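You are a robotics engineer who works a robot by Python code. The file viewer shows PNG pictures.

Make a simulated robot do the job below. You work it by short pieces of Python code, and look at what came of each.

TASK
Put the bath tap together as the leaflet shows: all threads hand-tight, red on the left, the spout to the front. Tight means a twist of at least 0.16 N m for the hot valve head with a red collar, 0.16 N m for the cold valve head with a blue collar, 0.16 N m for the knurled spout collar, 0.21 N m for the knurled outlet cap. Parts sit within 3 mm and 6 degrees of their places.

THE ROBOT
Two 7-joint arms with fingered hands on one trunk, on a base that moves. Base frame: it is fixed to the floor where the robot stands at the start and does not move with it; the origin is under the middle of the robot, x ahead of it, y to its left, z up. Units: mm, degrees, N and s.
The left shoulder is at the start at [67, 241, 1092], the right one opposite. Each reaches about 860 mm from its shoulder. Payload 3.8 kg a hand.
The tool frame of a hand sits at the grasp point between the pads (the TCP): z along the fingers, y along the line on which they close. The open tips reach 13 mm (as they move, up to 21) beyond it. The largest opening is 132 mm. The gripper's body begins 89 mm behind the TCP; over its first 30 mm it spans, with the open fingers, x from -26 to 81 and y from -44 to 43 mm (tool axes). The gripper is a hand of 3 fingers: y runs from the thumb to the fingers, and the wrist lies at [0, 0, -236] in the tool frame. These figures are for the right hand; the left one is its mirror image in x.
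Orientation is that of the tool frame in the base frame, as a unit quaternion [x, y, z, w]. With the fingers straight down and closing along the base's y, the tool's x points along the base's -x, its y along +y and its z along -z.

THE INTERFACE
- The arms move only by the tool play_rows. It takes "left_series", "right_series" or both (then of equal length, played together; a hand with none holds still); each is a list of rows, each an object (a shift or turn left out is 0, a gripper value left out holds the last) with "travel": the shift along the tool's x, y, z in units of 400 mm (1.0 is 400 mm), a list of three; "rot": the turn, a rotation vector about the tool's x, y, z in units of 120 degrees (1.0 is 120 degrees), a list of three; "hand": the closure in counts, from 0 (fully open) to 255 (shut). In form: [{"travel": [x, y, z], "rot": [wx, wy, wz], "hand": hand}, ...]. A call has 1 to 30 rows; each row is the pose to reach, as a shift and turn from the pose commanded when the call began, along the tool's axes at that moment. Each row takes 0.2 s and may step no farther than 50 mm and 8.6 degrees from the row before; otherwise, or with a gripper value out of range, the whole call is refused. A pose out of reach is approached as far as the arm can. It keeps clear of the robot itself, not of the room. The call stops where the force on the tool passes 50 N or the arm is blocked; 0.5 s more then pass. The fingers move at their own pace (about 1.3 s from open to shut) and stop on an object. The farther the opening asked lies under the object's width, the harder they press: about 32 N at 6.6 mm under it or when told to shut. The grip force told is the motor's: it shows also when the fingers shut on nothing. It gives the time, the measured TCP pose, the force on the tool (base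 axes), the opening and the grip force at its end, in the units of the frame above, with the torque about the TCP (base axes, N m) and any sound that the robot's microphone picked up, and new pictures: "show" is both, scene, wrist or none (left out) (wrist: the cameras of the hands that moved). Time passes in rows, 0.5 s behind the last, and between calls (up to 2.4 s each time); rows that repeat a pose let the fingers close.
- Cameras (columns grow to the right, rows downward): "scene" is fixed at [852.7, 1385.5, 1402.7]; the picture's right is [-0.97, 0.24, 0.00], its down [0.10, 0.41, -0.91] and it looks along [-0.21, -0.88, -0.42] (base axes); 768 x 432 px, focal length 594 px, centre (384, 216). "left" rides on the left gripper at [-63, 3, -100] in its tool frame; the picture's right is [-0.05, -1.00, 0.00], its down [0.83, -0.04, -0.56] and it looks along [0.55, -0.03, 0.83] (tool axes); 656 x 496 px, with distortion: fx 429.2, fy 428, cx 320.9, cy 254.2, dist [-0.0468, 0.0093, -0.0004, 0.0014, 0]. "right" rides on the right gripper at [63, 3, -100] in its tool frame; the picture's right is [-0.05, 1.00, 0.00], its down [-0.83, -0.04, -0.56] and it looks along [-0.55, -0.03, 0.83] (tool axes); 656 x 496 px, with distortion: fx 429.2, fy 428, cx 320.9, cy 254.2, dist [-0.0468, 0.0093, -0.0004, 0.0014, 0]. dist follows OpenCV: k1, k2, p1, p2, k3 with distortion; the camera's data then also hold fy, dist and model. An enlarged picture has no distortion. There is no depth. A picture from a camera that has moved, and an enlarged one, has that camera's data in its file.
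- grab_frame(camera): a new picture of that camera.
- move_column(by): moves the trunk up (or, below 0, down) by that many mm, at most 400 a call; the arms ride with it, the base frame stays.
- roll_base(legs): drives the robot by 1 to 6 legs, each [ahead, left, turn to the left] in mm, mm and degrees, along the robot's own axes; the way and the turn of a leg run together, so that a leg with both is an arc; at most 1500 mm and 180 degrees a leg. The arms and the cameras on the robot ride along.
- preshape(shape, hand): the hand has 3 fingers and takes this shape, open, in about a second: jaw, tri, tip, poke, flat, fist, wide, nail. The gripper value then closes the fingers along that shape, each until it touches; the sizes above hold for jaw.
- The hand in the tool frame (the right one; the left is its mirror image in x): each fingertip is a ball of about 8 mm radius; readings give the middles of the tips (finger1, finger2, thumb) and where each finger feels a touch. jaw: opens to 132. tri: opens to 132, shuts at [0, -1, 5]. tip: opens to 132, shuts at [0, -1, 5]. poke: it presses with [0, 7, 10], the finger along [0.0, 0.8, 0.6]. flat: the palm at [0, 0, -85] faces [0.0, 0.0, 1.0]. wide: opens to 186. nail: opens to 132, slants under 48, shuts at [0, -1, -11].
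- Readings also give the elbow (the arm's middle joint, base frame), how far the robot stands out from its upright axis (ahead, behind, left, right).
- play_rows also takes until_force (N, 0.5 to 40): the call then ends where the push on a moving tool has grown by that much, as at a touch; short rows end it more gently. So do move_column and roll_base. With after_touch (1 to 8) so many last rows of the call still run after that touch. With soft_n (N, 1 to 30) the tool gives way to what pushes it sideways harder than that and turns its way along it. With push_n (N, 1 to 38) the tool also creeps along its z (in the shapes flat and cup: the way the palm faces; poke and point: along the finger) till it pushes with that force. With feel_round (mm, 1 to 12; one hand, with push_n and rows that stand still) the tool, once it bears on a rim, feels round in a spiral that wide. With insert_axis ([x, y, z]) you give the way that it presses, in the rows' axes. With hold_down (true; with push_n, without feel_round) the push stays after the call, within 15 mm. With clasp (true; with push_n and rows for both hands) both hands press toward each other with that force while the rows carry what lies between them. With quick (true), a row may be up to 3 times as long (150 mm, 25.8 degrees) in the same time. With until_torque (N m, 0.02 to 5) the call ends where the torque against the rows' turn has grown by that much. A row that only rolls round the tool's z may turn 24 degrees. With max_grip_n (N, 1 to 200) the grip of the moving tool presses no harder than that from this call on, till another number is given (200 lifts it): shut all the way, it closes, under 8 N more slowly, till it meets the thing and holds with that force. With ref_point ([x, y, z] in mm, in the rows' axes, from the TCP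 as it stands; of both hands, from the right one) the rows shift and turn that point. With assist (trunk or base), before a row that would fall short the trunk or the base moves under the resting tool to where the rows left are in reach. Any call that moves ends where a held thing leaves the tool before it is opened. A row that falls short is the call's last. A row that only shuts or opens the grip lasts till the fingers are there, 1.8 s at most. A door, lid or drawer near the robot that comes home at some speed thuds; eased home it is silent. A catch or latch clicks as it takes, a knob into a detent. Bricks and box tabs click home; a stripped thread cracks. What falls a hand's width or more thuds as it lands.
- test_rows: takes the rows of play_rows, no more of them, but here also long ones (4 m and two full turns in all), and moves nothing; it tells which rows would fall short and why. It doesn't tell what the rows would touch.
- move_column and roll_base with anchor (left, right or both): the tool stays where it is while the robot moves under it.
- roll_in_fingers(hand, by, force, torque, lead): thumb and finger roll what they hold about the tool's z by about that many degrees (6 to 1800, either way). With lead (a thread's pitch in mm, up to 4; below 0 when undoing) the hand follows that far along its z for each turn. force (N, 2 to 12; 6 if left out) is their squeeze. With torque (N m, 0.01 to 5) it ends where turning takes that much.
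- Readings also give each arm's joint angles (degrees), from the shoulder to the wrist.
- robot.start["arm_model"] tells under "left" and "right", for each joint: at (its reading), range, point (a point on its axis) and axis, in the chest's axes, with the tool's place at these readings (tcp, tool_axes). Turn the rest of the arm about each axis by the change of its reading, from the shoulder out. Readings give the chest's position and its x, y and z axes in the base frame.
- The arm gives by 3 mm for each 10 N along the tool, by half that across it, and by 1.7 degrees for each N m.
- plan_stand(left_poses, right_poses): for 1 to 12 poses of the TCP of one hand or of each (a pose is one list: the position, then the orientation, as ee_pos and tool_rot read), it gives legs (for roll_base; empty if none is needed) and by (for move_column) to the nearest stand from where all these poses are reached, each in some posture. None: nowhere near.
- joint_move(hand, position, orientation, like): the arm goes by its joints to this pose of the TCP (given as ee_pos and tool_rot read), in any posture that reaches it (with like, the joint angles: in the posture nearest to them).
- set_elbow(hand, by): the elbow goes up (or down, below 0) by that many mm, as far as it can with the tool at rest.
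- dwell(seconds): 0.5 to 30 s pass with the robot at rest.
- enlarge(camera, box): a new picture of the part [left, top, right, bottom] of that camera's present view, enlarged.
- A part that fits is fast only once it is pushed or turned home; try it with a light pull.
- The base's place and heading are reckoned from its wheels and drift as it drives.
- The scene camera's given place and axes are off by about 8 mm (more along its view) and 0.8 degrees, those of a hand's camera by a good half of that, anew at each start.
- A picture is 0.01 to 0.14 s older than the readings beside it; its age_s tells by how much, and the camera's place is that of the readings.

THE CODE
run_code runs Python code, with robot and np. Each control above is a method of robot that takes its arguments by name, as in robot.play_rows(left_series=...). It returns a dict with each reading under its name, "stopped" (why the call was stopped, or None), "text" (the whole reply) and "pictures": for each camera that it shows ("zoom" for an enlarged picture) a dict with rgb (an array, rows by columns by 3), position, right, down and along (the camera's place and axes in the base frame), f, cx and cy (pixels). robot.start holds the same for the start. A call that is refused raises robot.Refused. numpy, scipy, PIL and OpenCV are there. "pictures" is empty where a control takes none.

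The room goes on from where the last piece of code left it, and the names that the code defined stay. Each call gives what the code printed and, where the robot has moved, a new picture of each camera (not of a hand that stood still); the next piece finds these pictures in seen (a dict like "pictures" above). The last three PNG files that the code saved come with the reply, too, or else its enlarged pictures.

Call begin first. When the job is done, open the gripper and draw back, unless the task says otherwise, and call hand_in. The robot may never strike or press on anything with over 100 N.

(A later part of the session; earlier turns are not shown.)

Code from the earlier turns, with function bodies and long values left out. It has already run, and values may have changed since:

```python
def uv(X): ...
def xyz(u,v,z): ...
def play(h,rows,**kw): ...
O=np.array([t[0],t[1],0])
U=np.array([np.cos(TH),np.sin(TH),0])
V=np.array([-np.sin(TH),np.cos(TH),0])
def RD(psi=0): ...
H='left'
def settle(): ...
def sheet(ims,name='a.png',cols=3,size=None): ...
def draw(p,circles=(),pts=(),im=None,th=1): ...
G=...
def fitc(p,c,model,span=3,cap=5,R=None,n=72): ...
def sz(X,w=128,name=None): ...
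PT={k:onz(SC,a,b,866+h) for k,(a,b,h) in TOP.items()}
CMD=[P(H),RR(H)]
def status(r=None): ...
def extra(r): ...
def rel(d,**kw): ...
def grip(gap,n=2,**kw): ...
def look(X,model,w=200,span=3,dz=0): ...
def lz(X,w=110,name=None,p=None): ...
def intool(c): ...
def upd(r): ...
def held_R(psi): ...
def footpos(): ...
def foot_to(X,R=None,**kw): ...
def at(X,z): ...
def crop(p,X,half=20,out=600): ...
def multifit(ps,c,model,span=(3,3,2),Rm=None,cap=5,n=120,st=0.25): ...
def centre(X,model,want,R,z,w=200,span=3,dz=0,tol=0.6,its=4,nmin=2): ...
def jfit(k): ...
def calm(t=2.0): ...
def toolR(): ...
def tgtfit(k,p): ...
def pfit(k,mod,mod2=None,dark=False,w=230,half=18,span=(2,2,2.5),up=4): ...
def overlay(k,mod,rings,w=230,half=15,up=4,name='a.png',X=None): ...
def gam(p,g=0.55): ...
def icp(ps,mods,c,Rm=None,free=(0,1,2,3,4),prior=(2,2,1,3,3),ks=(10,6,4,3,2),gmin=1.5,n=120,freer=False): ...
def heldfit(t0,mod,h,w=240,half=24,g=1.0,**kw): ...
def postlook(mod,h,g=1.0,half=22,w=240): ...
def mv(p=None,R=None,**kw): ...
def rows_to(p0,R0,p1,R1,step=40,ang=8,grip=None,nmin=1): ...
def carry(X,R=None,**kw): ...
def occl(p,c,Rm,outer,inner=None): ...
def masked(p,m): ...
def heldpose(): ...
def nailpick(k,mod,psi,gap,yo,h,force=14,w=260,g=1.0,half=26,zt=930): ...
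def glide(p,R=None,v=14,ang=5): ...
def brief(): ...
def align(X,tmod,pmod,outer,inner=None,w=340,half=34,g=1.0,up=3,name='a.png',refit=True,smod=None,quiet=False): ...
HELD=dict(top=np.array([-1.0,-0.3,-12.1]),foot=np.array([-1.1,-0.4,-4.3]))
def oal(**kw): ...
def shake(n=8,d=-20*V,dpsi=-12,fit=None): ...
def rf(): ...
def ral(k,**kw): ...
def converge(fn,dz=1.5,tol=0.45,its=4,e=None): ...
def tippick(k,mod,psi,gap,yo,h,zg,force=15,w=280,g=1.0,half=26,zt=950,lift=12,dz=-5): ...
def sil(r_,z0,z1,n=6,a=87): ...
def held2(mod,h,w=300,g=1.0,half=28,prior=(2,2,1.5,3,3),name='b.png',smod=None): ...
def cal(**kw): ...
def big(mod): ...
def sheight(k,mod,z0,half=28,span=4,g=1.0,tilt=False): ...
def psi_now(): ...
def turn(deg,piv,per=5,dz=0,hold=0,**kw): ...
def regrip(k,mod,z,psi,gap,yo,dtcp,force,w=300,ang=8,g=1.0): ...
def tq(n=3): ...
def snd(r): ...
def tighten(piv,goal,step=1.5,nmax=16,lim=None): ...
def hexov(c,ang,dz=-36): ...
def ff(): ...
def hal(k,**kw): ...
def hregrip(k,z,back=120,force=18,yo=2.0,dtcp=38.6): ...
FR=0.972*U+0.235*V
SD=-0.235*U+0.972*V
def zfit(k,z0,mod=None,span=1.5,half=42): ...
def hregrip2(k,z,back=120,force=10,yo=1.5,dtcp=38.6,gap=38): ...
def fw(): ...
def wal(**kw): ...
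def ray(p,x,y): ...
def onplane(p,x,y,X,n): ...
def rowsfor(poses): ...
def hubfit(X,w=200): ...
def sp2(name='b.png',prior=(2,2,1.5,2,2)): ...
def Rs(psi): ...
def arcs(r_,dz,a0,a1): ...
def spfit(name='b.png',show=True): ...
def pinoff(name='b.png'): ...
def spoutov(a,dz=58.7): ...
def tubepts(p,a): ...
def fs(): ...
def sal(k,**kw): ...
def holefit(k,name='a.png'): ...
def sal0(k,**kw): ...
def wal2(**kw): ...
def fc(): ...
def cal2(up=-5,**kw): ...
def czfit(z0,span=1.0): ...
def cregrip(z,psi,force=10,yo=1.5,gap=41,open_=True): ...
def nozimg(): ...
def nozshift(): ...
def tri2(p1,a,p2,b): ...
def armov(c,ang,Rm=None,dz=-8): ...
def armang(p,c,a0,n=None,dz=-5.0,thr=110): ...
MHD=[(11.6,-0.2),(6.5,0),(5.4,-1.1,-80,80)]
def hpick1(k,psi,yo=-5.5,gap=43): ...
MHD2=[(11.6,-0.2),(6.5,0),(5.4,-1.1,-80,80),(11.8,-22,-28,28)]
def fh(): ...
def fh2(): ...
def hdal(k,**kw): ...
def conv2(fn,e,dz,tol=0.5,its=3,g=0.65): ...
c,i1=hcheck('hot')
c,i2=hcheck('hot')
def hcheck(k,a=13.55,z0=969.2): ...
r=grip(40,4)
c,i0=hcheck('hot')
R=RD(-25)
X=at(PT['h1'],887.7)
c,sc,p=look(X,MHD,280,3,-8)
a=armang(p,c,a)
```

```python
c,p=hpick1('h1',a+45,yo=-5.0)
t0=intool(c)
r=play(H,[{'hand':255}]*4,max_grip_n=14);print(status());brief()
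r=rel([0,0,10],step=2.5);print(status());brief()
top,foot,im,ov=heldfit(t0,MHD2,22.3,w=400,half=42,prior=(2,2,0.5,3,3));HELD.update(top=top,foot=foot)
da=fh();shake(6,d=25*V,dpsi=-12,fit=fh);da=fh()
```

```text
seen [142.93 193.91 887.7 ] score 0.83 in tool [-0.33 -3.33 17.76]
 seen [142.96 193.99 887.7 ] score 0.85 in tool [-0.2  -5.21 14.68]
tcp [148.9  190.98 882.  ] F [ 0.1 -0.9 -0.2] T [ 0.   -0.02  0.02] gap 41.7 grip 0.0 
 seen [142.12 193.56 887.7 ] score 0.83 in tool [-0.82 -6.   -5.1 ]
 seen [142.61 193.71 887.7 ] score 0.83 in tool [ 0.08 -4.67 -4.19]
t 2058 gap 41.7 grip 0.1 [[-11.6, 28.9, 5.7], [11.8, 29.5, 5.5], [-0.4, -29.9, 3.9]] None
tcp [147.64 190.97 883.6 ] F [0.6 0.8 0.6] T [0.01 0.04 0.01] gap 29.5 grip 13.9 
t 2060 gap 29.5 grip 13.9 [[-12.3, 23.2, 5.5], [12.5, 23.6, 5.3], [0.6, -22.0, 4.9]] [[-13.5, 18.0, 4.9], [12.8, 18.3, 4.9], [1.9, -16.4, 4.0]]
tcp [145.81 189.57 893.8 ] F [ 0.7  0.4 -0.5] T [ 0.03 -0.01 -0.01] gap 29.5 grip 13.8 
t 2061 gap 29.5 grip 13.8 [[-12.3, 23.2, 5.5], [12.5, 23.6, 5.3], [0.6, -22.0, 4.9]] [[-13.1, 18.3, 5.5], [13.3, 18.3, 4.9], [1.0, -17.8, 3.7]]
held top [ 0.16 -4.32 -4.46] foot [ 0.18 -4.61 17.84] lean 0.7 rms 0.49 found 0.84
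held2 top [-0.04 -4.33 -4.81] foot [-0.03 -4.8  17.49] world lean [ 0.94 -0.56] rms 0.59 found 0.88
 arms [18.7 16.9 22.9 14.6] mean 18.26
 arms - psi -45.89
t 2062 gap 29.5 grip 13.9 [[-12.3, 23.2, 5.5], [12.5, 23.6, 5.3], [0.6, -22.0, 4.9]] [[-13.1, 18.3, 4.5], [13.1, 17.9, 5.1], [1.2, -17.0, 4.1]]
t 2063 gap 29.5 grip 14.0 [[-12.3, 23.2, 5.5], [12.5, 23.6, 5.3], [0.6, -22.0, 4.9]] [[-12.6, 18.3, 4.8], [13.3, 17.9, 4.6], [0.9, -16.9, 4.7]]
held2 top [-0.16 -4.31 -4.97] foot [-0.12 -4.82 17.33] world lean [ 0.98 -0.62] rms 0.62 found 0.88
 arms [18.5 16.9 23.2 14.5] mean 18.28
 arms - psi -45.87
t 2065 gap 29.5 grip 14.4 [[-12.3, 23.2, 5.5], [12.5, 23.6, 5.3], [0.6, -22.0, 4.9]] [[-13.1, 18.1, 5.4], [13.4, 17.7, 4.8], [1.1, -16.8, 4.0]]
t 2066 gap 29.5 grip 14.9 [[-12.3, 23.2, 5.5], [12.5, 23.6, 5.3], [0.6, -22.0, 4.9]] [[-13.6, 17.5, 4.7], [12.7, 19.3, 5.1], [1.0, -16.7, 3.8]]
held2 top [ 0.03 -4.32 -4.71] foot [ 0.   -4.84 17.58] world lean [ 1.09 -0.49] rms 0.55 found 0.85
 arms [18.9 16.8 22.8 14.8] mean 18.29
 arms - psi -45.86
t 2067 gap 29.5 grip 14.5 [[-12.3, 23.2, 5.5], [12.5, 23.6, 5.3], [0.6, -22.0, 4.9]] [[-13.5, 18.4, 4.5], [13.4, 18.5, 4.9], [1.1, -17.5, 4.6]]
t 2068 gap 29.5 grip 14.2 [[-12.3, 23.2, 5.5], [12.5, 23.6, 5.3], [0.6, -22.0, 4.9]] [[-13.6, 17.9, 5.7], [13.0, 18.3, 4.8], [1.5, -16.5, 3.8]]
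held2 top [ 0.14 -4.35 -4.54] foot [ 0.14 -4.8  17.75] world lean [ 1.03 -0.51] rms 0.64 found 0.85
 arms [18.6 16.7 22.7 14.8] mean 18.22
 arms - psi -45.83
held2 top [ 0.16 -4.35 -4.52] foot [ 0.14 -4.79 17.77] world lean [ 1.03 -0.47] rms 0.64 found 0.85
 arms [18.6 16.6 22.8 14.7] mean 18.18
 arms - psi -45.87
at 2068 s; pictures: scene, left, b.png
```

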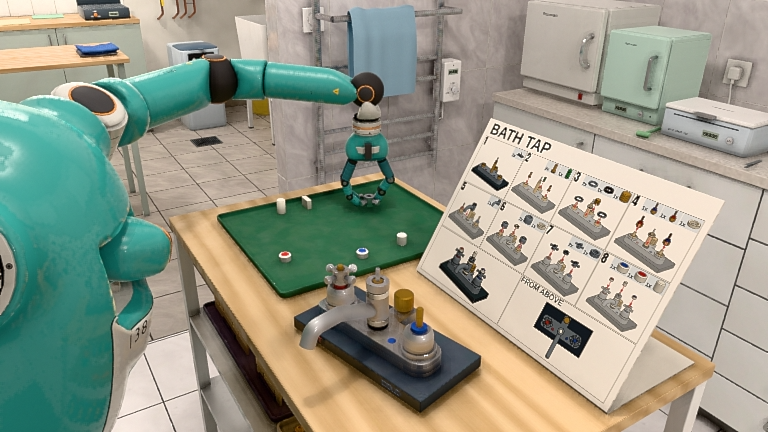

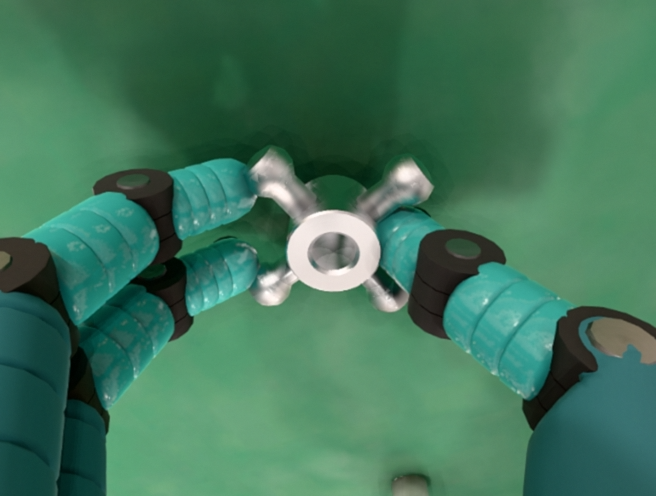

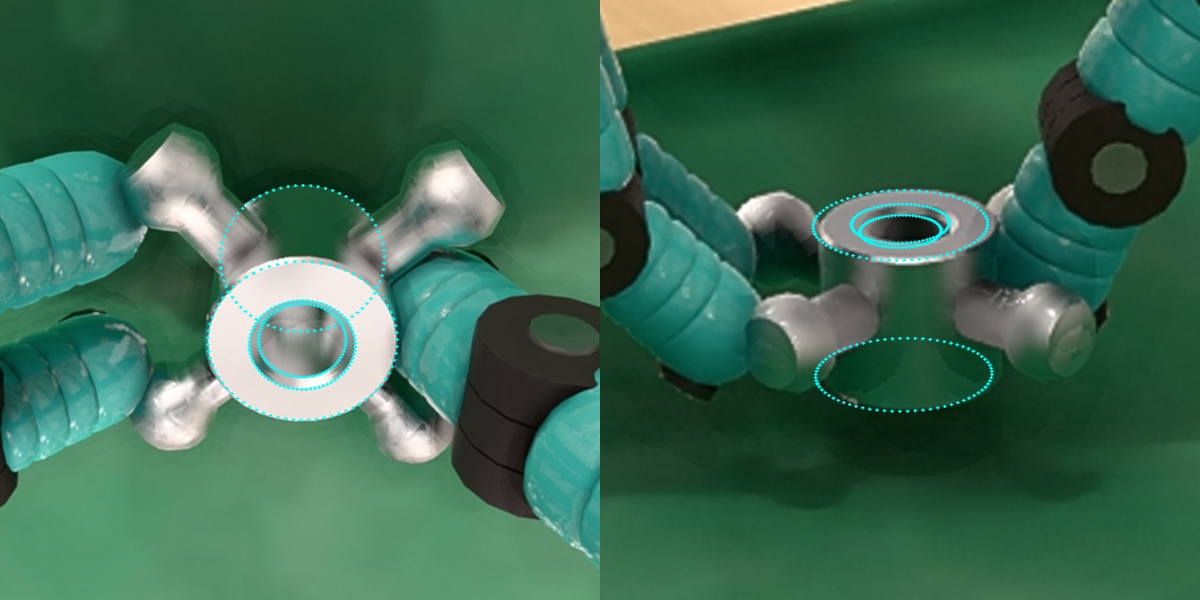

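```python
PSH=13.55+45.9
carry(at(footpos(),905),v=10)
carry(xyz(330,390,920),held_R(20),v=14);brief()
carry(xyz(425,470,988),held_R(13.6),v=14);brief()
carry(at(G['hot']+55*FR,988),v=14)
carry(at(G['cold']+55*FR,988),v=14);brief()
carry(footpos(),held_R(PSH),ang=5)
carry(at(G['cold'],982),held_R(PSH),v=10);calm(2);brief()
fh2();foot_to(at(G['cold'],979),held_R(PSH));settle()
e=hdal('cold');e=conv2(lambda:hdal('cold',quiet=True),e,2.8)
```

```text
t 2077 gap 29.5 grip 14.5 [[-12.3, 23.2, 5.5], [12.5, 23.6, 5.3], [0.6, -22.0, 4.9]] [[-12.7, 18.2, 5.1], [13.5, 18.3, 5.1], [1.6, -17.0, 3.5]]
t 2080 gap 29.5 grip 14.2 [[-12.3, 23.2, 5.5], [12.5, 23.6, 5.3], [0.6, -22.0, 4.9]] [[-12.7, 17.7, 5.2], [13.5, 18.6, 4.1], [1.1, -16.4, 3.5]]
t 2087 gap 29.5 grip 13.5 [[-12.3, 23.2, 5.5], [12.5, 23.6, 5.3], [0.6, -22.0, 4.9]] [[-13.7, 18.1, 4.4], [13.2, 17.6, 6.6], [0.8, -16.9, 4.7]]
t 2094 gap 29.5 grip 14.1 [[-12.3, 23.2, 5.5], [12.5, 23.6, 5.3], [0.6, -22.0, 4.9]] [[-12.3, 17.9, 4.9], [12.8, 18.0, 5.9], [1.1, -17.1, 4.1]]
held2 top [-0.04 -4.62 -5.  ] foot [ 0.17 -4.7  17.3 ] world lean [-1.12  0.28] rms 0.74 found 0.90
 in hand: shift [0.  0.1 0. ] rms 0.69 found 0.89
 hand offset by the target [0.38 0.22 0.  ] rms 0.42 found 0.45
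 foot-target: model [-0.11 -0.61  3.7 ] left [ 0.63 -0.48  3.7 ] both [ 0.69 -0.37  3.53] rms 0.59 found 0.89
 foot-target: model [-0.05 -0.46  2.71] left [-0.01 -0.    2.71] both [0.02 0.04 2.64] rms 0.58 found 0.89
at 2097 s; pictures: scene, left, b.png, a.png
```

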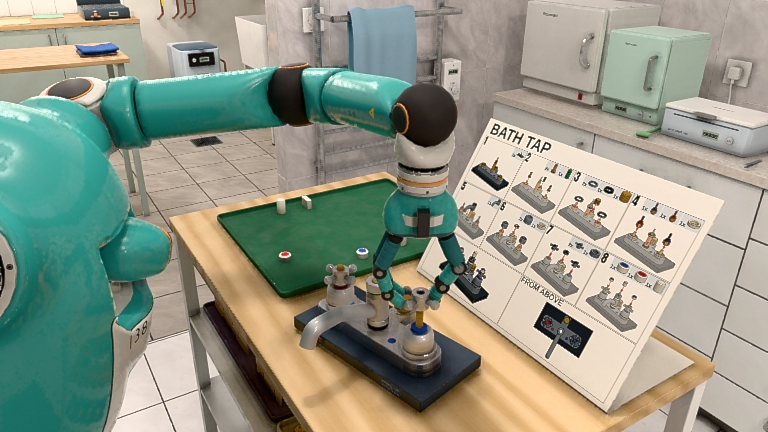

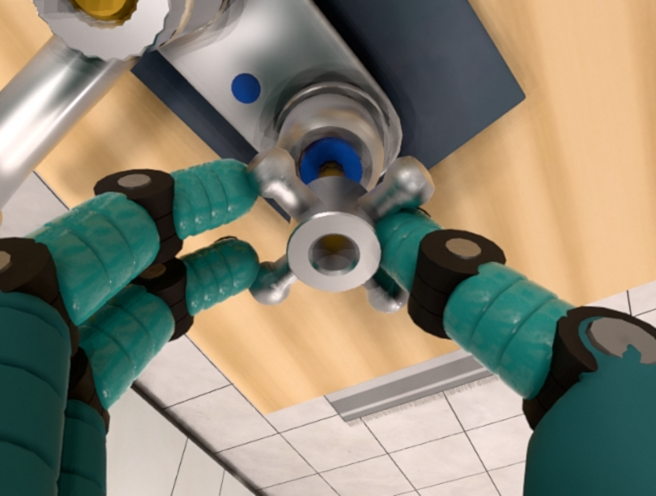

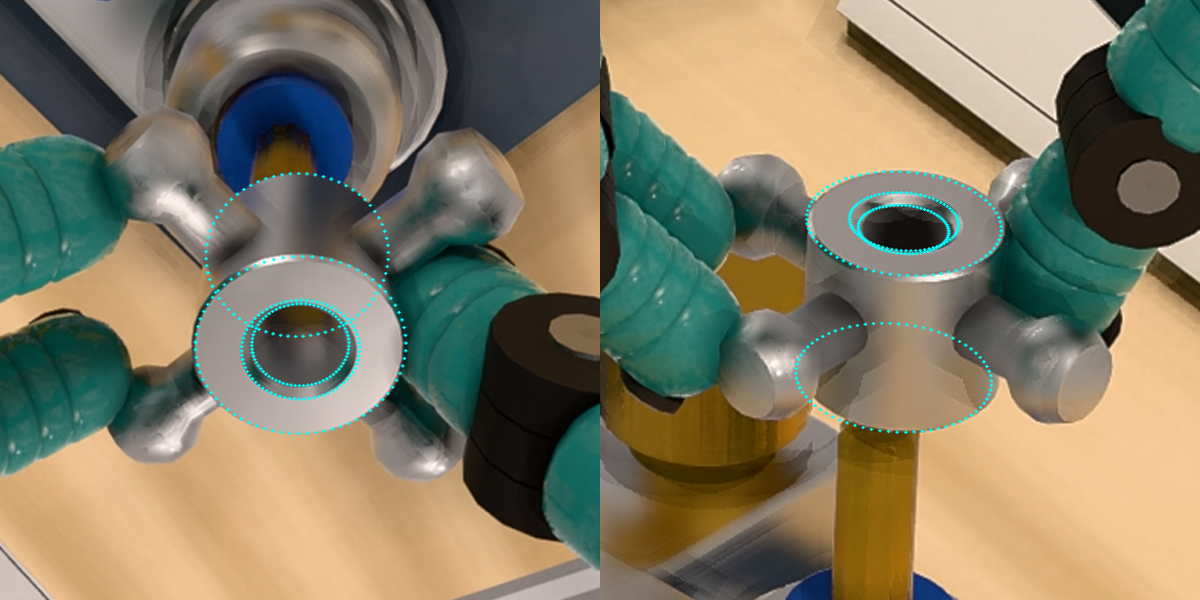

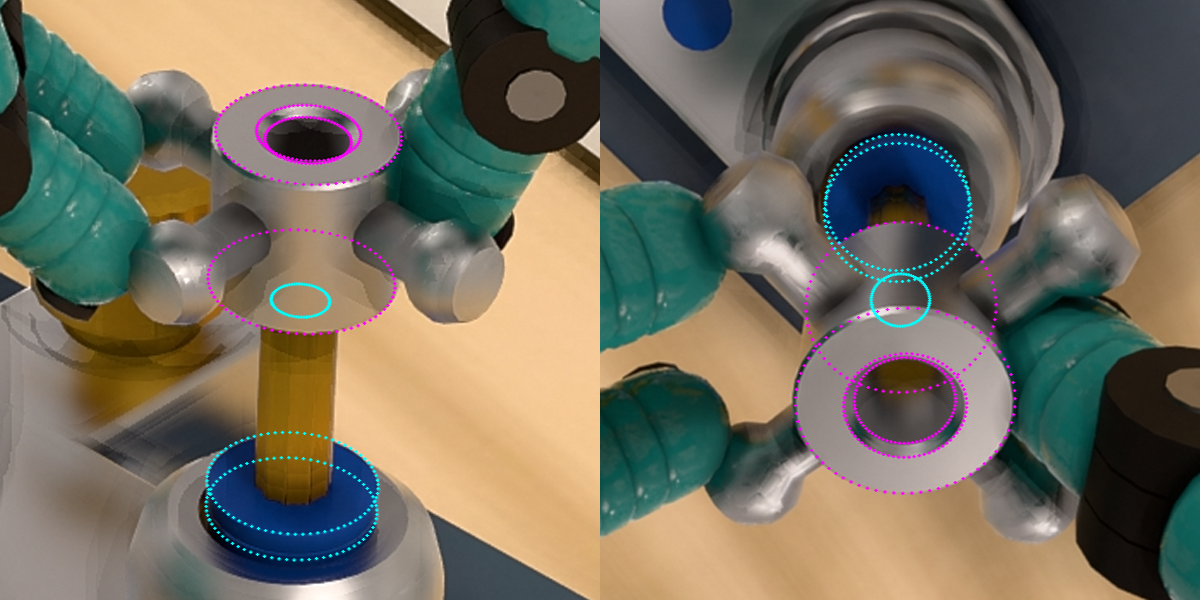

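```python
z0=CMD[0][2];e0=e[2]
r=rel([0,0,-(e[2]+31.5)],step=1.25,until_force=3);print(status(),'foot about %.1f below the stem top'%(z0-CMD[0][2]-e0));print(tq(2));brief()
c,i0=hcheck('cold')
X=at(G['cold'],962)
sheet([i0,draw(crop(lz(X,420),X,42),armov(c,13.55,dz=-8.5))],'a.png',2)
```

```text
tcp [366.79 695.3  963.3 ] F [-1.3 -0.6  1.4] T [0.01 0.   0.03] gap 29.5 grip 14.3 STOP: stopped in row 29 (left hand): the force on the tool changed by as much as was asked; the commanded pose now lies on the row's line, as far along as the tool got foot about 29.3 below the stem top
(array([ 0.01, -0.01, -0.02]), array([ 0.05, -0.1 ,  0.95]))
t 2104 gap 29.5 grip 14.2 [[-12.3, 23.2, 5.5], [12.5, 23.6, 5.3], [0.6, -22.0, 4.9]] [[-12.9, 17.7, 4.8], [14.3, 17.9, 4.8], [1.1, -16.9, 4.0]]
 handle top z 969.39 rms 0.81 found 0.89
at 2104 s; pictures: scene, left, a.png
```

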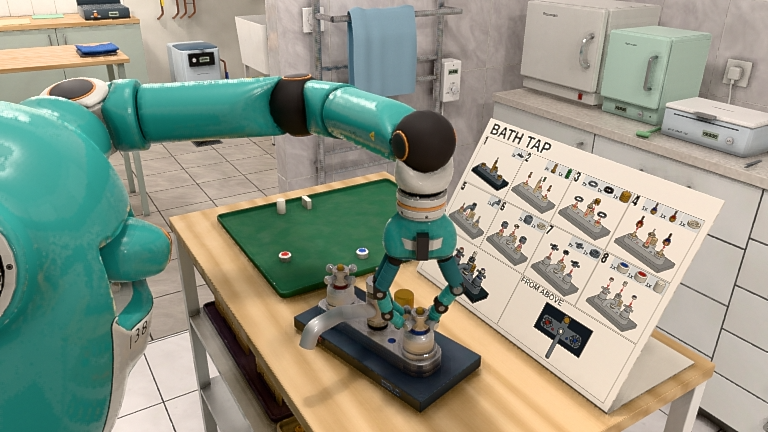

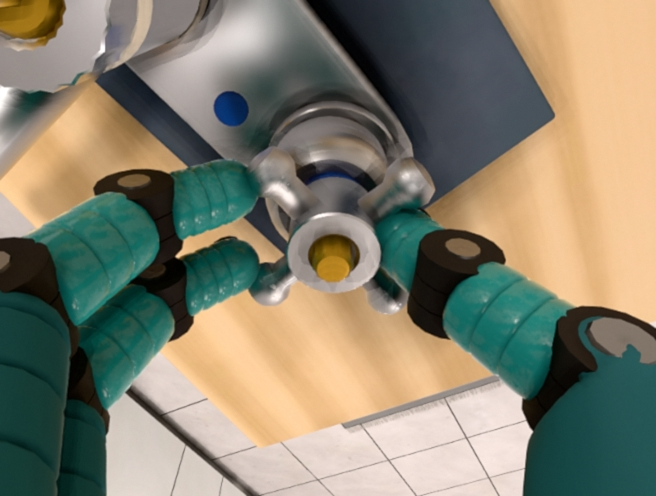

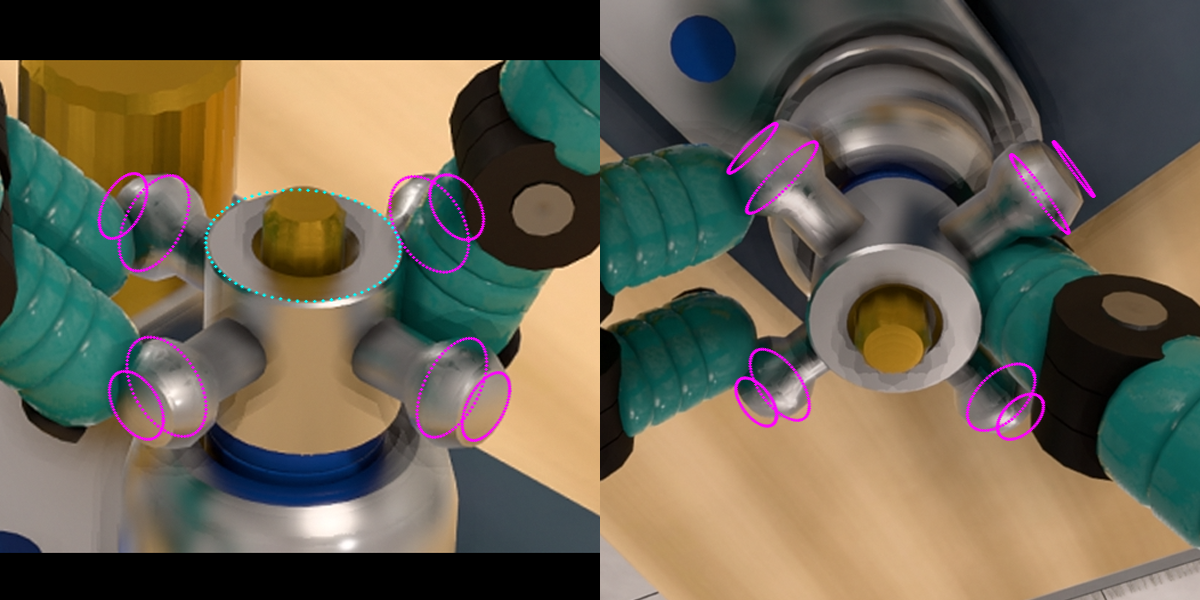

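```python
r=mv(nmin=4,hold=0,push_n=4);print(status())
r=grip(40,4);print(status(),snd(r));calm(0.5)
mv(CMD[0]+[0,0,22],step=2.5,until_force=3);print(status());glide(at(CMD[0],1004),v=10)
c,i0=hcheck('cold')
glide(at(G['cold']+58*FR,1004),v=20)
glide(CMD[0],RD(13.6),ang=8)
glide(at(G['hot']+58*FR-40*SD,1004),v=25)
glide(xyz(390,380,960),RD(10),v=25)
upd(robot.preshape(shape='nail',hand=H));grip(30,2)
Xr=PT['ridx'];R=RD(0)
glide(at(Xr,905),R,v=20);calm(1.5)
p=lz(Xr-[0,0,4],160);s_=sz(Xr-[0,0,6],w=36)
MI0=[(7.9,0)]
c,sc=multifit([p,s_],Xr,[MI0,MI0],span=(2.5,2.5,1.5),st=0.25)
c,Rm,rms,fr=icp([p,s_],[MI0,MI0],c,None,free=(0,1,2),prior=(2,2,2,1,1),ks=(4,3,2));print(uv(c),rms,fr);PT['ridx']=c
ov=[(c,7.9),(c-[0,0,3],11.2),(c-[0,0,12.7],11.2)]
sheet([i0,draw(crop(p,c-[0,0,5],18),ov),draw(crop(s_,c-[0,0,6],18),ov)],'a.png',3)
```

```text
tcp [366.79 695.3  963.  ] F [-0.8 -0.3  3.7] T [-0.02  0.    0.02] gap 29.6 grip 14.1 
tcp [365.69 693.24 961.5 ] F [ 0.2 -0.5 -0.1] T [ 0.03 -0.01  0.01] gap 39.3 grip 0.1  []
tcp [366.19 693.81 984.3 ] F [-0.1  0.   1. ] T [0.03 0.01 0.02] gap 39.7 grip 0.2 
 handle top z 969.41 rms 0.89 found 0.74
[390.38 308.66 877.98] 0.49688760078850985 1.0
at 2127 s; pictures: scene, left, a.png
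```

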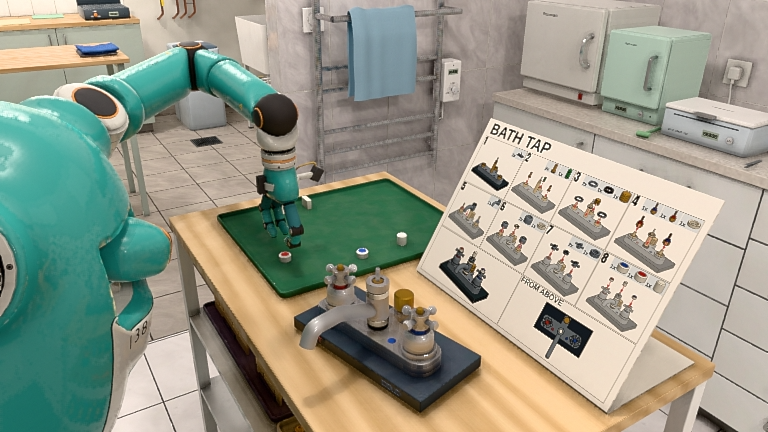

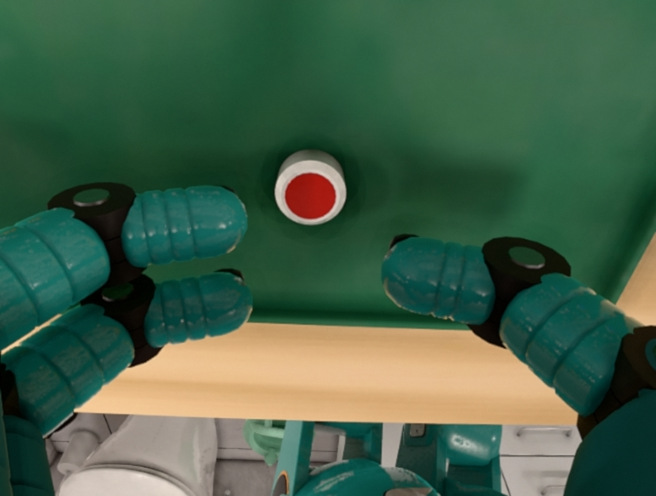

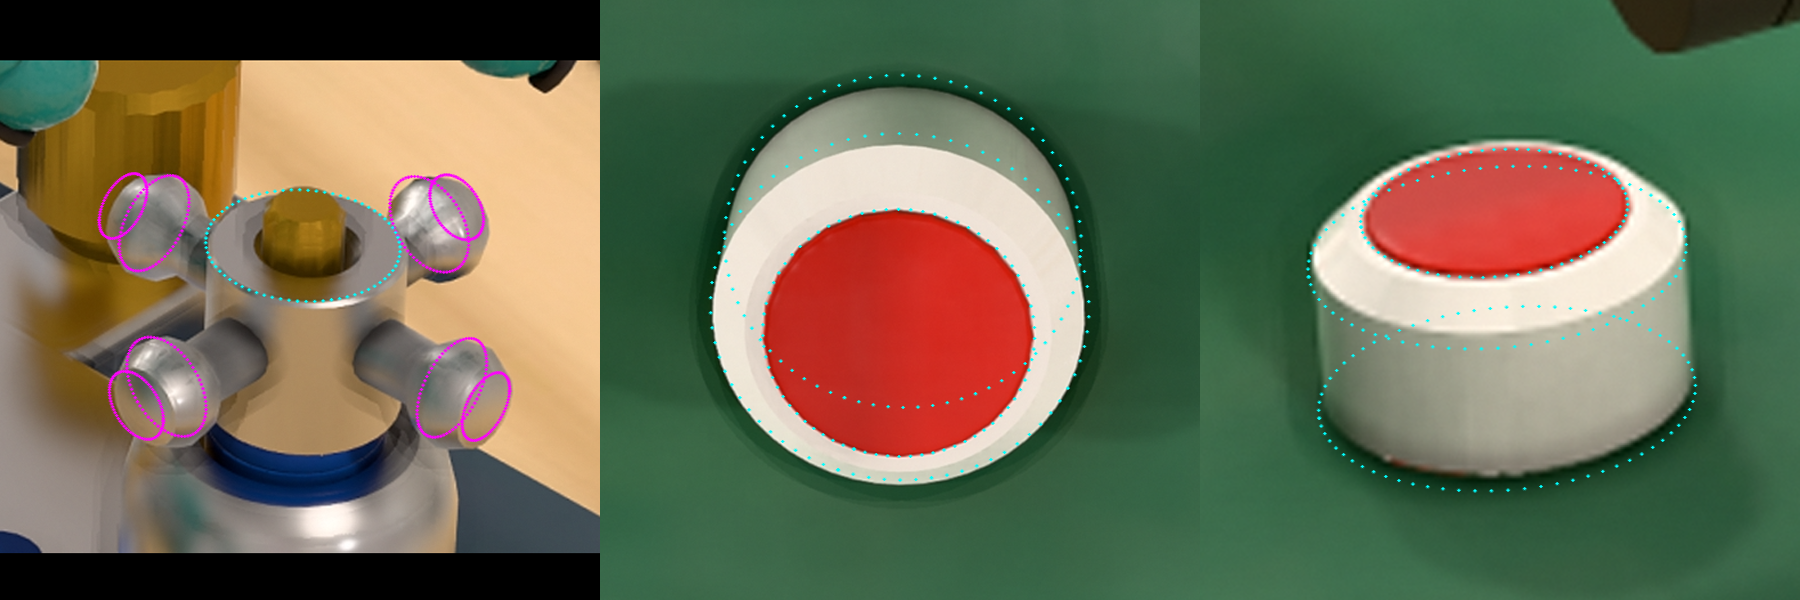

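```python
MI=[(7.9,0),(11.0,-2.1),(11.0,-11.7,-60,60)];SI=[(7.9,0),(11.0,-2.1,-100,100),(11.0,-11.7,-70,70)];hI=12.3
def ipick(k,psi,yo=2.0,force=12):
    R=RD(psi);c=PT[k]
    glide(at(c,900)-R.apply([0,yo,0]),R,v=20,ang=8);glide(at(c,885)-R.apply([0,yo,0]),R,v=14);calm(1.5)
    c,p=centre(PT[k],MI,(0,yo),R,879,w=220,its=4,dz=-4);PT[k]=c
    r=rel([0,0,-20],step=1.5,until_force=2);print(status())
    assert CMD[0][2]<864.5,'early touch'
    r=mv(nmin=3,hold=0,push_n=3);print(status(),extra(r)[1:3])
    r=mv(nmin=4,hold=0,grip=255,push_n=3,max_grip_n=force);print(status(),extra(r)[1:3])
    r=rel([0,0,10],step=3);print(status(),extra(r)[:2])
    top,foot,im,ov=heldfit(np.array([0,yo-0.5,-3.4-hI]),MI,hI,w=240,half=22);HELD.update(top=top,foot=foot)
def fi():
    t,f=held2(MI,hI,w=240,half=22,smod=SI,prior=(2,2,1.5,3,3));HELD.update(top=t,foot=f)
ipick('ridx',30);fi()
glide(CMD[0]-15*U,v=8);shake(6,d=-22*U,dpsi=12,fit=fi)
```

```text
seen [391.14 308.16 877.98] score 0.90 in tool [-0.01  2.65  8.86]
 seen [391.36 308.47 877.98] score 0.90 in tool [1.02 2.37 0.9 ]
 seen [391.26 308.72 877.98] score 0.90 in tool [0.5  1.45 0.63]
 seen [391.32 308.93 877.98] score 0.89 in tool [0.55 1.4  0.71]
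tcp [390.03 309.27 862.2 ] F [0.3 0.  0.5] T [ 0.02  0.02 -0.02] gap 31.5 grip 0.1 STOP: stopped in row 13 (left hand): the force on the tool changed by as much as was asked; the commanded pose now lies on the row's line, as far along as the tool got
tcp [390.69 310.32 862.5 ] F [ 0.1 -0.1  4. ] T [-0.06 -0.04 -0.01] gap 29.9 grip 0.0  ['left_fingertips: [[-12.0, 23.2, -11.6], [12.3, 22.9, -9.9], [-0.4, -23.1, -12.2]]', 'left_touch: [[-10.9, 17.3, -3.1], [12.8, 18.0, -2.8], [-0.3, -24.1, -3.1]]']
tcp [389.61 310.56 862.  ] F [-0.8 -0.5  1.5] T [-0.02 -0.03  0.01] gap 14.8 grip 11.0  ['left_fingertips: [[-12.4, 13.0, -12.0], [12.5, 13.8, -12.5], [0.3, -17.2, -12.8]]', 'left_touch: [[-7.2, 7.7, -7.1], [7.5, 9.0, -7.7], [-0.6, -10.7, -11.3]]']
tcp [388.63 311.73 872.7 ] F [-0.2 -0.2  0. ] T [0.01 0.   0.02] gap 12.9 grip 11.5  ['left_fingertips: [[-12.0, 13.1, -10.6], [12.7, 13.1, -11.7], [0.3, -17.2, -12.8]]', 'left_touch: [[-7.1, 7.7, -6.8], [6.8, 8.6, -6.0], [0.2, -9.9, -10.6]]']
held top [  0.18   0.88 -15.78] foot [ 0.    0.24 -3.5 ] lean 3.1 rms 0.27 found 0.79
held2 top [  0.12   0.87 -15.88] foot [-0.06  0.25 -3.6 ] world lean [ 2.26 -2.  ] rms 0.56 found 0.75
t 2142 gap 12.8 grip 11.8 [[-12.0, 13.1, -10.6], [12.7, 13.1, -11.7], [0.5, -16.6, -12.0]] [[-6.6, 8.0, -7.1], [7.2, 9.4, -6.3], [-0.8, -10.8, -10.2]]
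t 2143 gap 12.9 grip 11.9 [[-12.0, 13.1, -10.6], [12.7, 13.1, -11.7], [0.5, -16.6, -12.0]] [[-7.0, 7.8, -6.7], [6.9, 8.1, -5.9], [-0.3, -11.0, -10.7]]
held2 top [ -0.37   0.37 -16.22] foot [-0.34 -0.07 -3.93] world lean [ 0.92 -1.85] rms 0.48 found 0.72
t 2144 gap 12.9 grip 11.5 [[-12.0, 13.1, -10.6], [12.7, 13.1, -11.7], [0.5, -16.6, -12.0]] [[-7.1, 8.1, -6.2], [6.5, 8.4, -5.0], [0.9, -10.6, -11.8]]
t 2146 gap 12.9 grip 12.0 [[-12.0, 13.1, -10.6], [12.7, 13.1, -11.7], [0.5, -16.6, -12.0]] [[-6.7, 8.4, -6.8], [6.9, 8.2, -5.0], [-0.7, -10.9, -11.2]]
held2 top [  0.05   0.33 -15.58] foot [ 0.12 -0.1  -3.29] world lean [ 0.76 -1.85] rms 0.51 found 0.71
t 2147 gap 12.9 grip 11.9 [[-12.0, 13.1, -10.6], [12.7, 13.1, -11.7], [0.5, -16.6, -12.0]] [[-7.8, 7.9, -6.9], [7.7, 7.8, -5.6], [-0.3, -11.7, -11.3]]
t 2148 gap 12.9 grip 12.2 [[-12.0, 13.1, -10.6], [12.7, 13.1, -11.7], [0.5, -16.6, -12.0]] [[-6.7, 8.6, -7.1], [7.1, 8.4, -6.4], [0.3, -10.7, -11.6]]
held2 top [ -0.06   0.34 -15.74] foot [ 0.01 -0.12 -3.44] world lean [ 0.9  -1.99] rms 0.48 found 0.72
at 2148 s; pictures: scene, left, b.png
```

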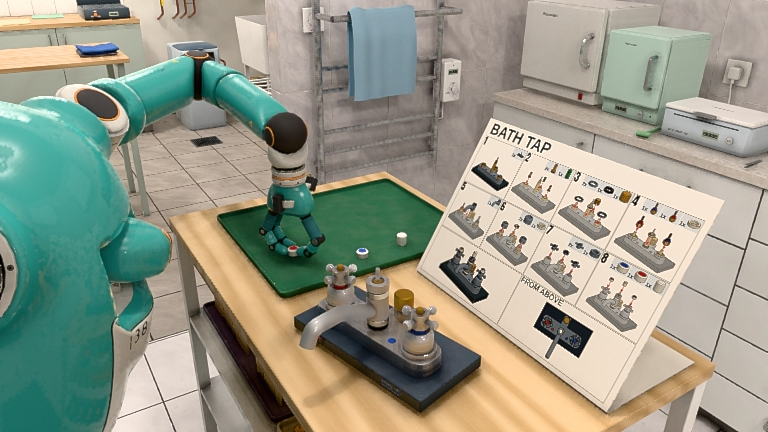

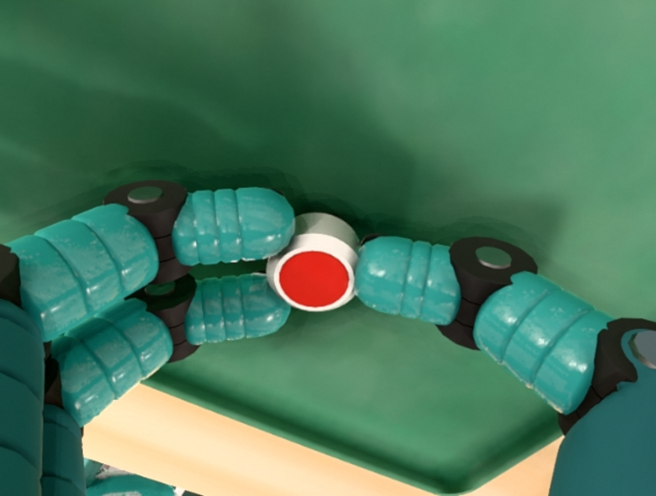

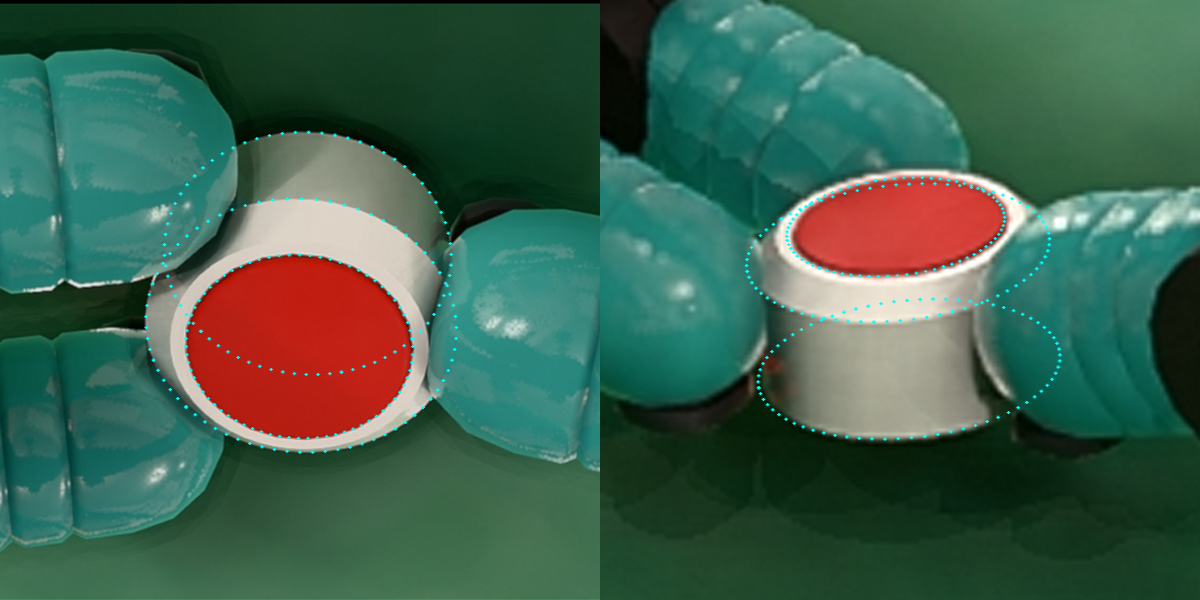

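```python
carry(at(footpos(),900),v=10)
carry(xyz(385,450,985),held_R(58),v=14);brief()
carry(at(G['hot'],1003),held_R(58),v=12);calm(2);brief();fi()
HOFF={}
def hoff(k):
    X=G[k+'head'];p=lz(X-[0,0,4],200)
    m1=[(3.7,0)];m2=[(11.5,-6.1,-110,110),(6.5,-5.9,-100,100)]
    c1,_=fitc(p,X,m1,2.5);c1,_,r1,f1=icp([p],[m1],c1,None,free=(0,1),ks=(5,3,2),gmin=1.0)
    c2,_=fitc(p,X,m2,2.5);c2,_,r2,f2=icp([p],[m2],c2,None,free=(0,1),ks=(5,3,2))
    print('stem',uv(c1)-uv(X),'handle-stem',uv(c2)-uv(c1),r1,f1,r2,f2);HOFF[k]=c2-c1
    sheet([draw(crop(p,X-[0,0,4],20),[(c1,3.7),(c2-[0,0,6.1],11.5),(c2-[0,0,5.9],6.5)])],'c.png',1)
hoff('hot')
THDL=[(11.5,-6.1,-110,110),(11.8,-28,-28,28)]
def ial(k,**kw): return align(G[k+'head']+HOFF[k],THDL,MI,[(7.9,0),(11,-2.1),(11,-12.3)],None,w=300,half=28,up=3,smod=SI,**kw)+HOFF[k]
foot_to(at(G['hot'],980),held_R(58),step=6);calm(1);fi()
e=ial('hot');print(e)
```

```text
t 2153 gap 12.9 grip 12.0 [[-12.0, 13.1, -10.6], [11.9, 13.2, -11.1], [0.5, -16.6, -12.0]] [[-7.3, 8.2, -7.4], [7.0, 7.1, -6.0], [-0.4, -11.0, -10.4]]
t 2158 gap 12.8 grip 11.7 [[-11.1, 12.0, -11.5], [12.6, 13.2, -11.9], [0.5, -16.6, -12.0]] [[-6.8, 7.3, -6.8], [7.2, 8.4, -6.2], [0.8, -11.8, -10.4]]
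held2 top [ -0.7    0.18 -16.32] foot [-0.22 -0.43 -4.04] world lean [-0.65 -2.06] rms 0.50 found 0.80
stem [-0.48 -0.33  0.  ] handle-stem [-0.47  0.18  0.  ] 0.7161190860742338 0.85 0.4329805538027767 0.9716312056737588
held2 top [ -0.48   0.22 -16.29] foot [-0.24 -0.27 -4.01] world lean [0.18 1.3 ] rms 0.59 found 0.71
 in hand: shift [0.27 0.01 0.38] rms 0.26 found 0.80
 hand offset by the target [-0.86  0.95  0.  ] rms 0.39 found 0.77
 foot-target: model [ 1.78 -0.88  4.64] left [1.05 0.32 4.25] both [ 0.86 -0.01  4.84] rms 0.49 found 0.80
[0.32 0.28 4.84]
at 2161 s; pictures: scene, left, c.png, b.png, a.png
```

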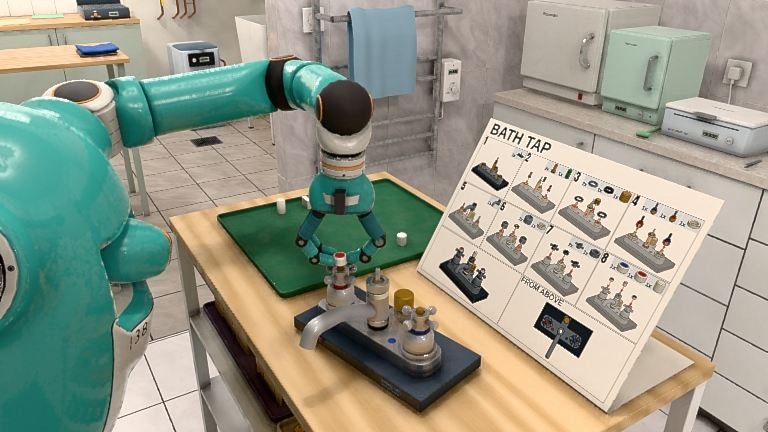

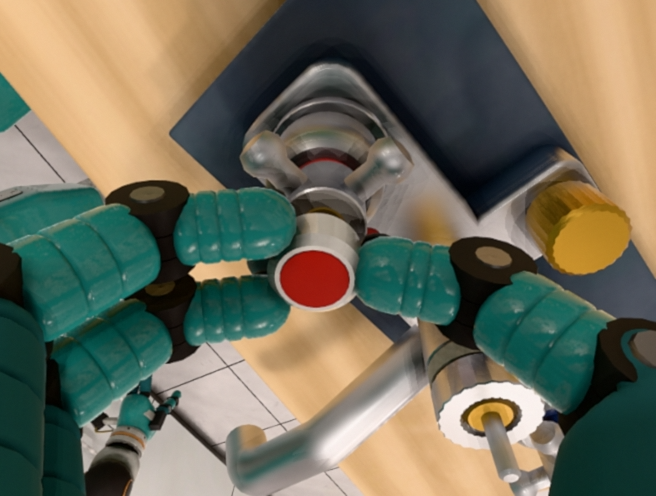

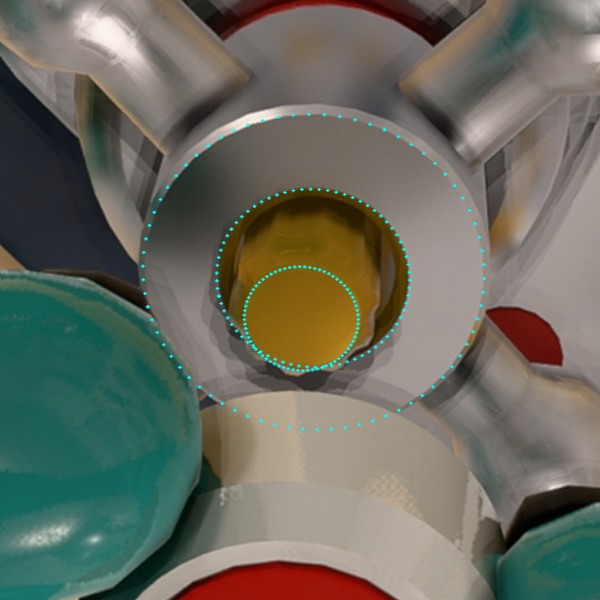

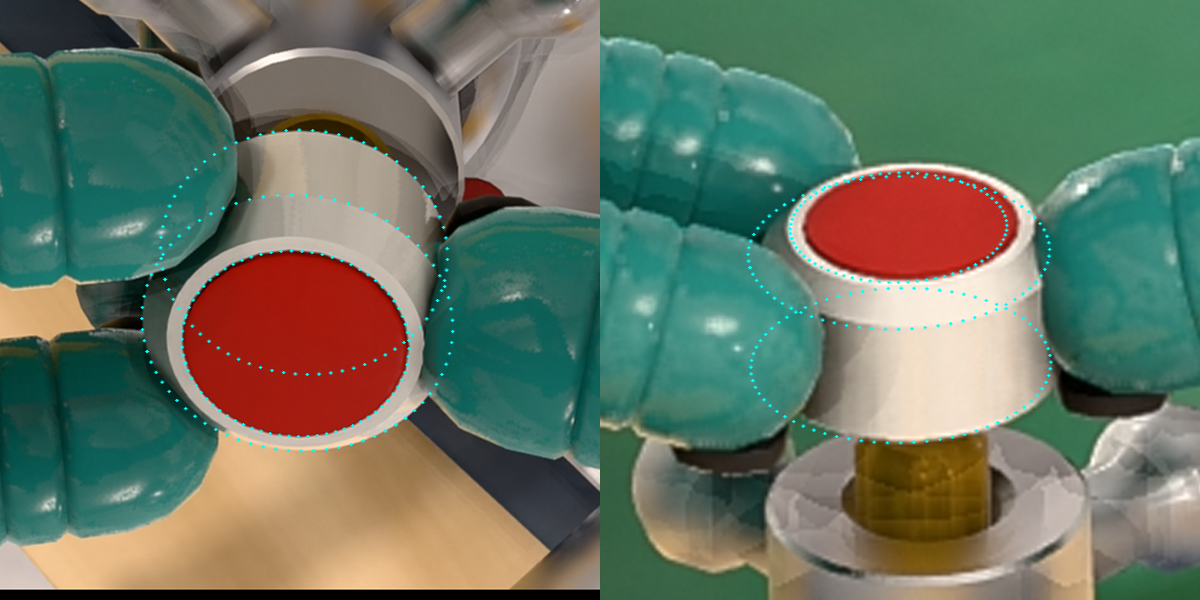

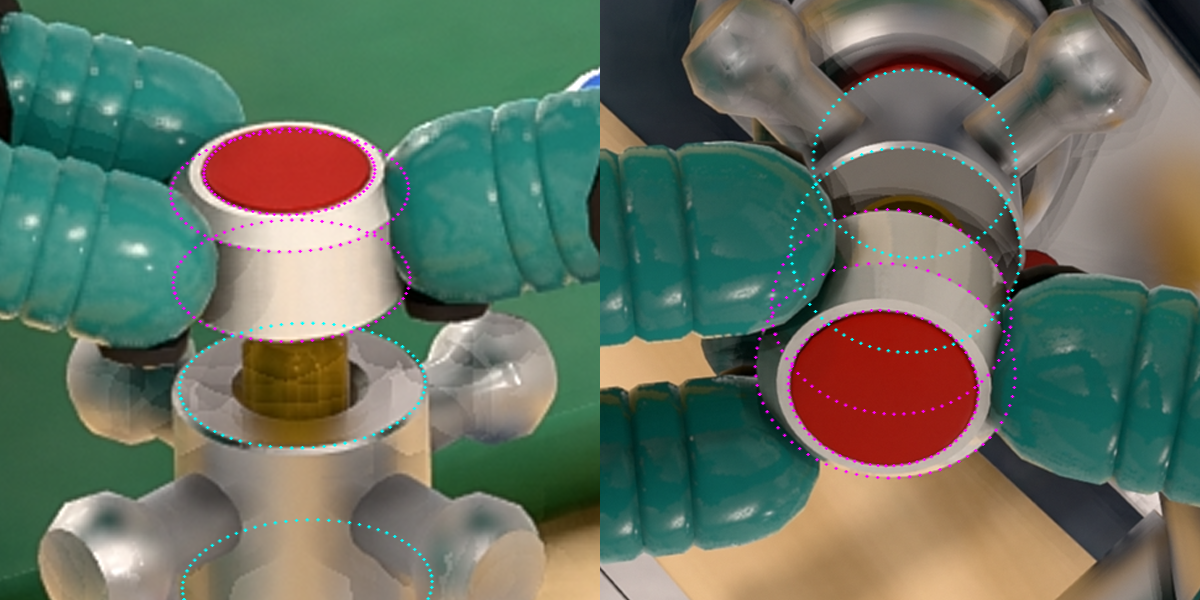

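```python
def izfit(k,z0,span=3):
    X=at(G[k],z0);s_=sz(X-[0,0,6],w=60);m=[(7.9,0),(11.0,-2.1,-45,45),(11.0,-11.7,-45,45)]
    c,sc=multifit([s_],X,[m],span=(0.4,0.4,span),st=0.15)
    c,Rm,rms,fr=icp([s_],[m],at(G[k],c[2]),None,free=(2,),prior=(0.3,0.3,2,1,1),ks=(4,3,2))
    print(' button top z %.2f rms %.2f found %.2f'%(c[2],rms,fr));return c[2],draw(crop(s_,c-[0,0,9],26),[(c,7.9)])
z0=CMD[0][2];e0=e[2]
r=rel([-0.5*e[0],-0.5*e[1],0])
r=rel([0,0,-13],step=0.8,until_force=2.5);print(status(),snd(r),'foot about %.1f below the stem top'%(z0-CMD[0][2]-e0));print(tq(2));brief()
z,i0=izfit('hot',footpos()[2]+hI)
sheet([i0],'a.png',1)
```

```text
tcp [401.03 546.44 968.3 ] F [-0.1 -1.1  0.8] T [ 0.01 -0.01 -0.02] gap 13.5 grip 11.7 STOP: stopped in row 13 (left hand): the force on the tool changed by as much as was asked; the commanded pose now lies on the row's line, as far along as the tool got [] foot about 2.6 below the stem top
(array([-0.01, -0.02,  0.01]), array([-1.  ,  0.2 ,  0.35]))
t 2165 gap 13.5 grip 11.9 [[-12.3, 12.2, -11.5], [11.1, 13.1, -11.4], [0.5, -16.6, -12.0]] [[-7.0, 6.7, -6.2], [7.3, 7.9, -6.3], [0.3, -11.0, -10.4]]
 button top z 984.22 rms 0.92 found 0.61
at 2165 s; pictures: scene, left, a.png
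```

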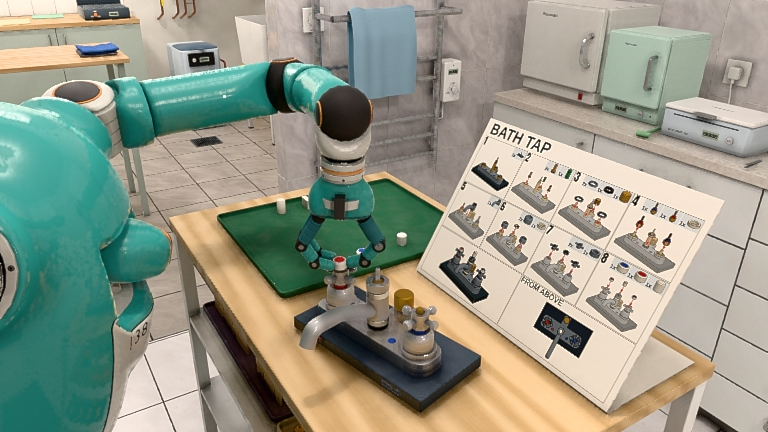

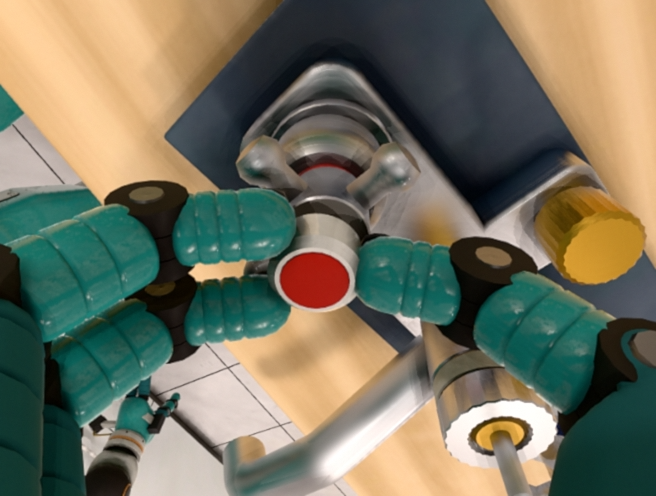

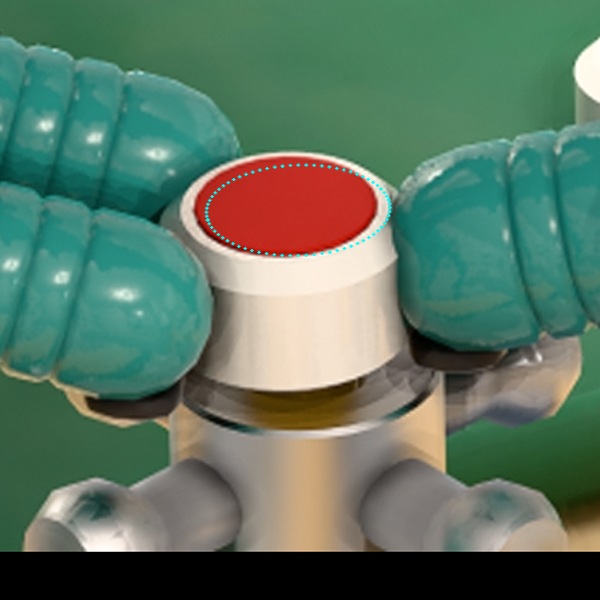

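```python
t,f=held2(MI,hI,w=240,half=22,smod=SI,prior=(2,2,1.5,3,3));HELD.update(top=t,foot=f)
e=ial('hot');print(e,uv(O+e)-uv(O))
```

```text
held2 top [ -0.82   0.21 -17.24] foot [-1.06 -0.43 -4.96] world lean [1.96 2.83] rms 0.54 found 0.73
 in hand: shift [ 0.81 -0.    1.13] rms 0.30 found 0.81
 hand offset by the target [-0.27  0.44  0.  ] rms 0.31 found 0.66
 foot-target: model [ 1.59 -0.44 -2.18] left [ 1.86  0.82 -3.35] both [ 1.51  0.1  -2.14] rms 0.68 found 0.79
[ 0.9   0.59 -2.14] [ 1.04  0.28 -2.14]
at 2165 s; pictures: b.png, a.png
```

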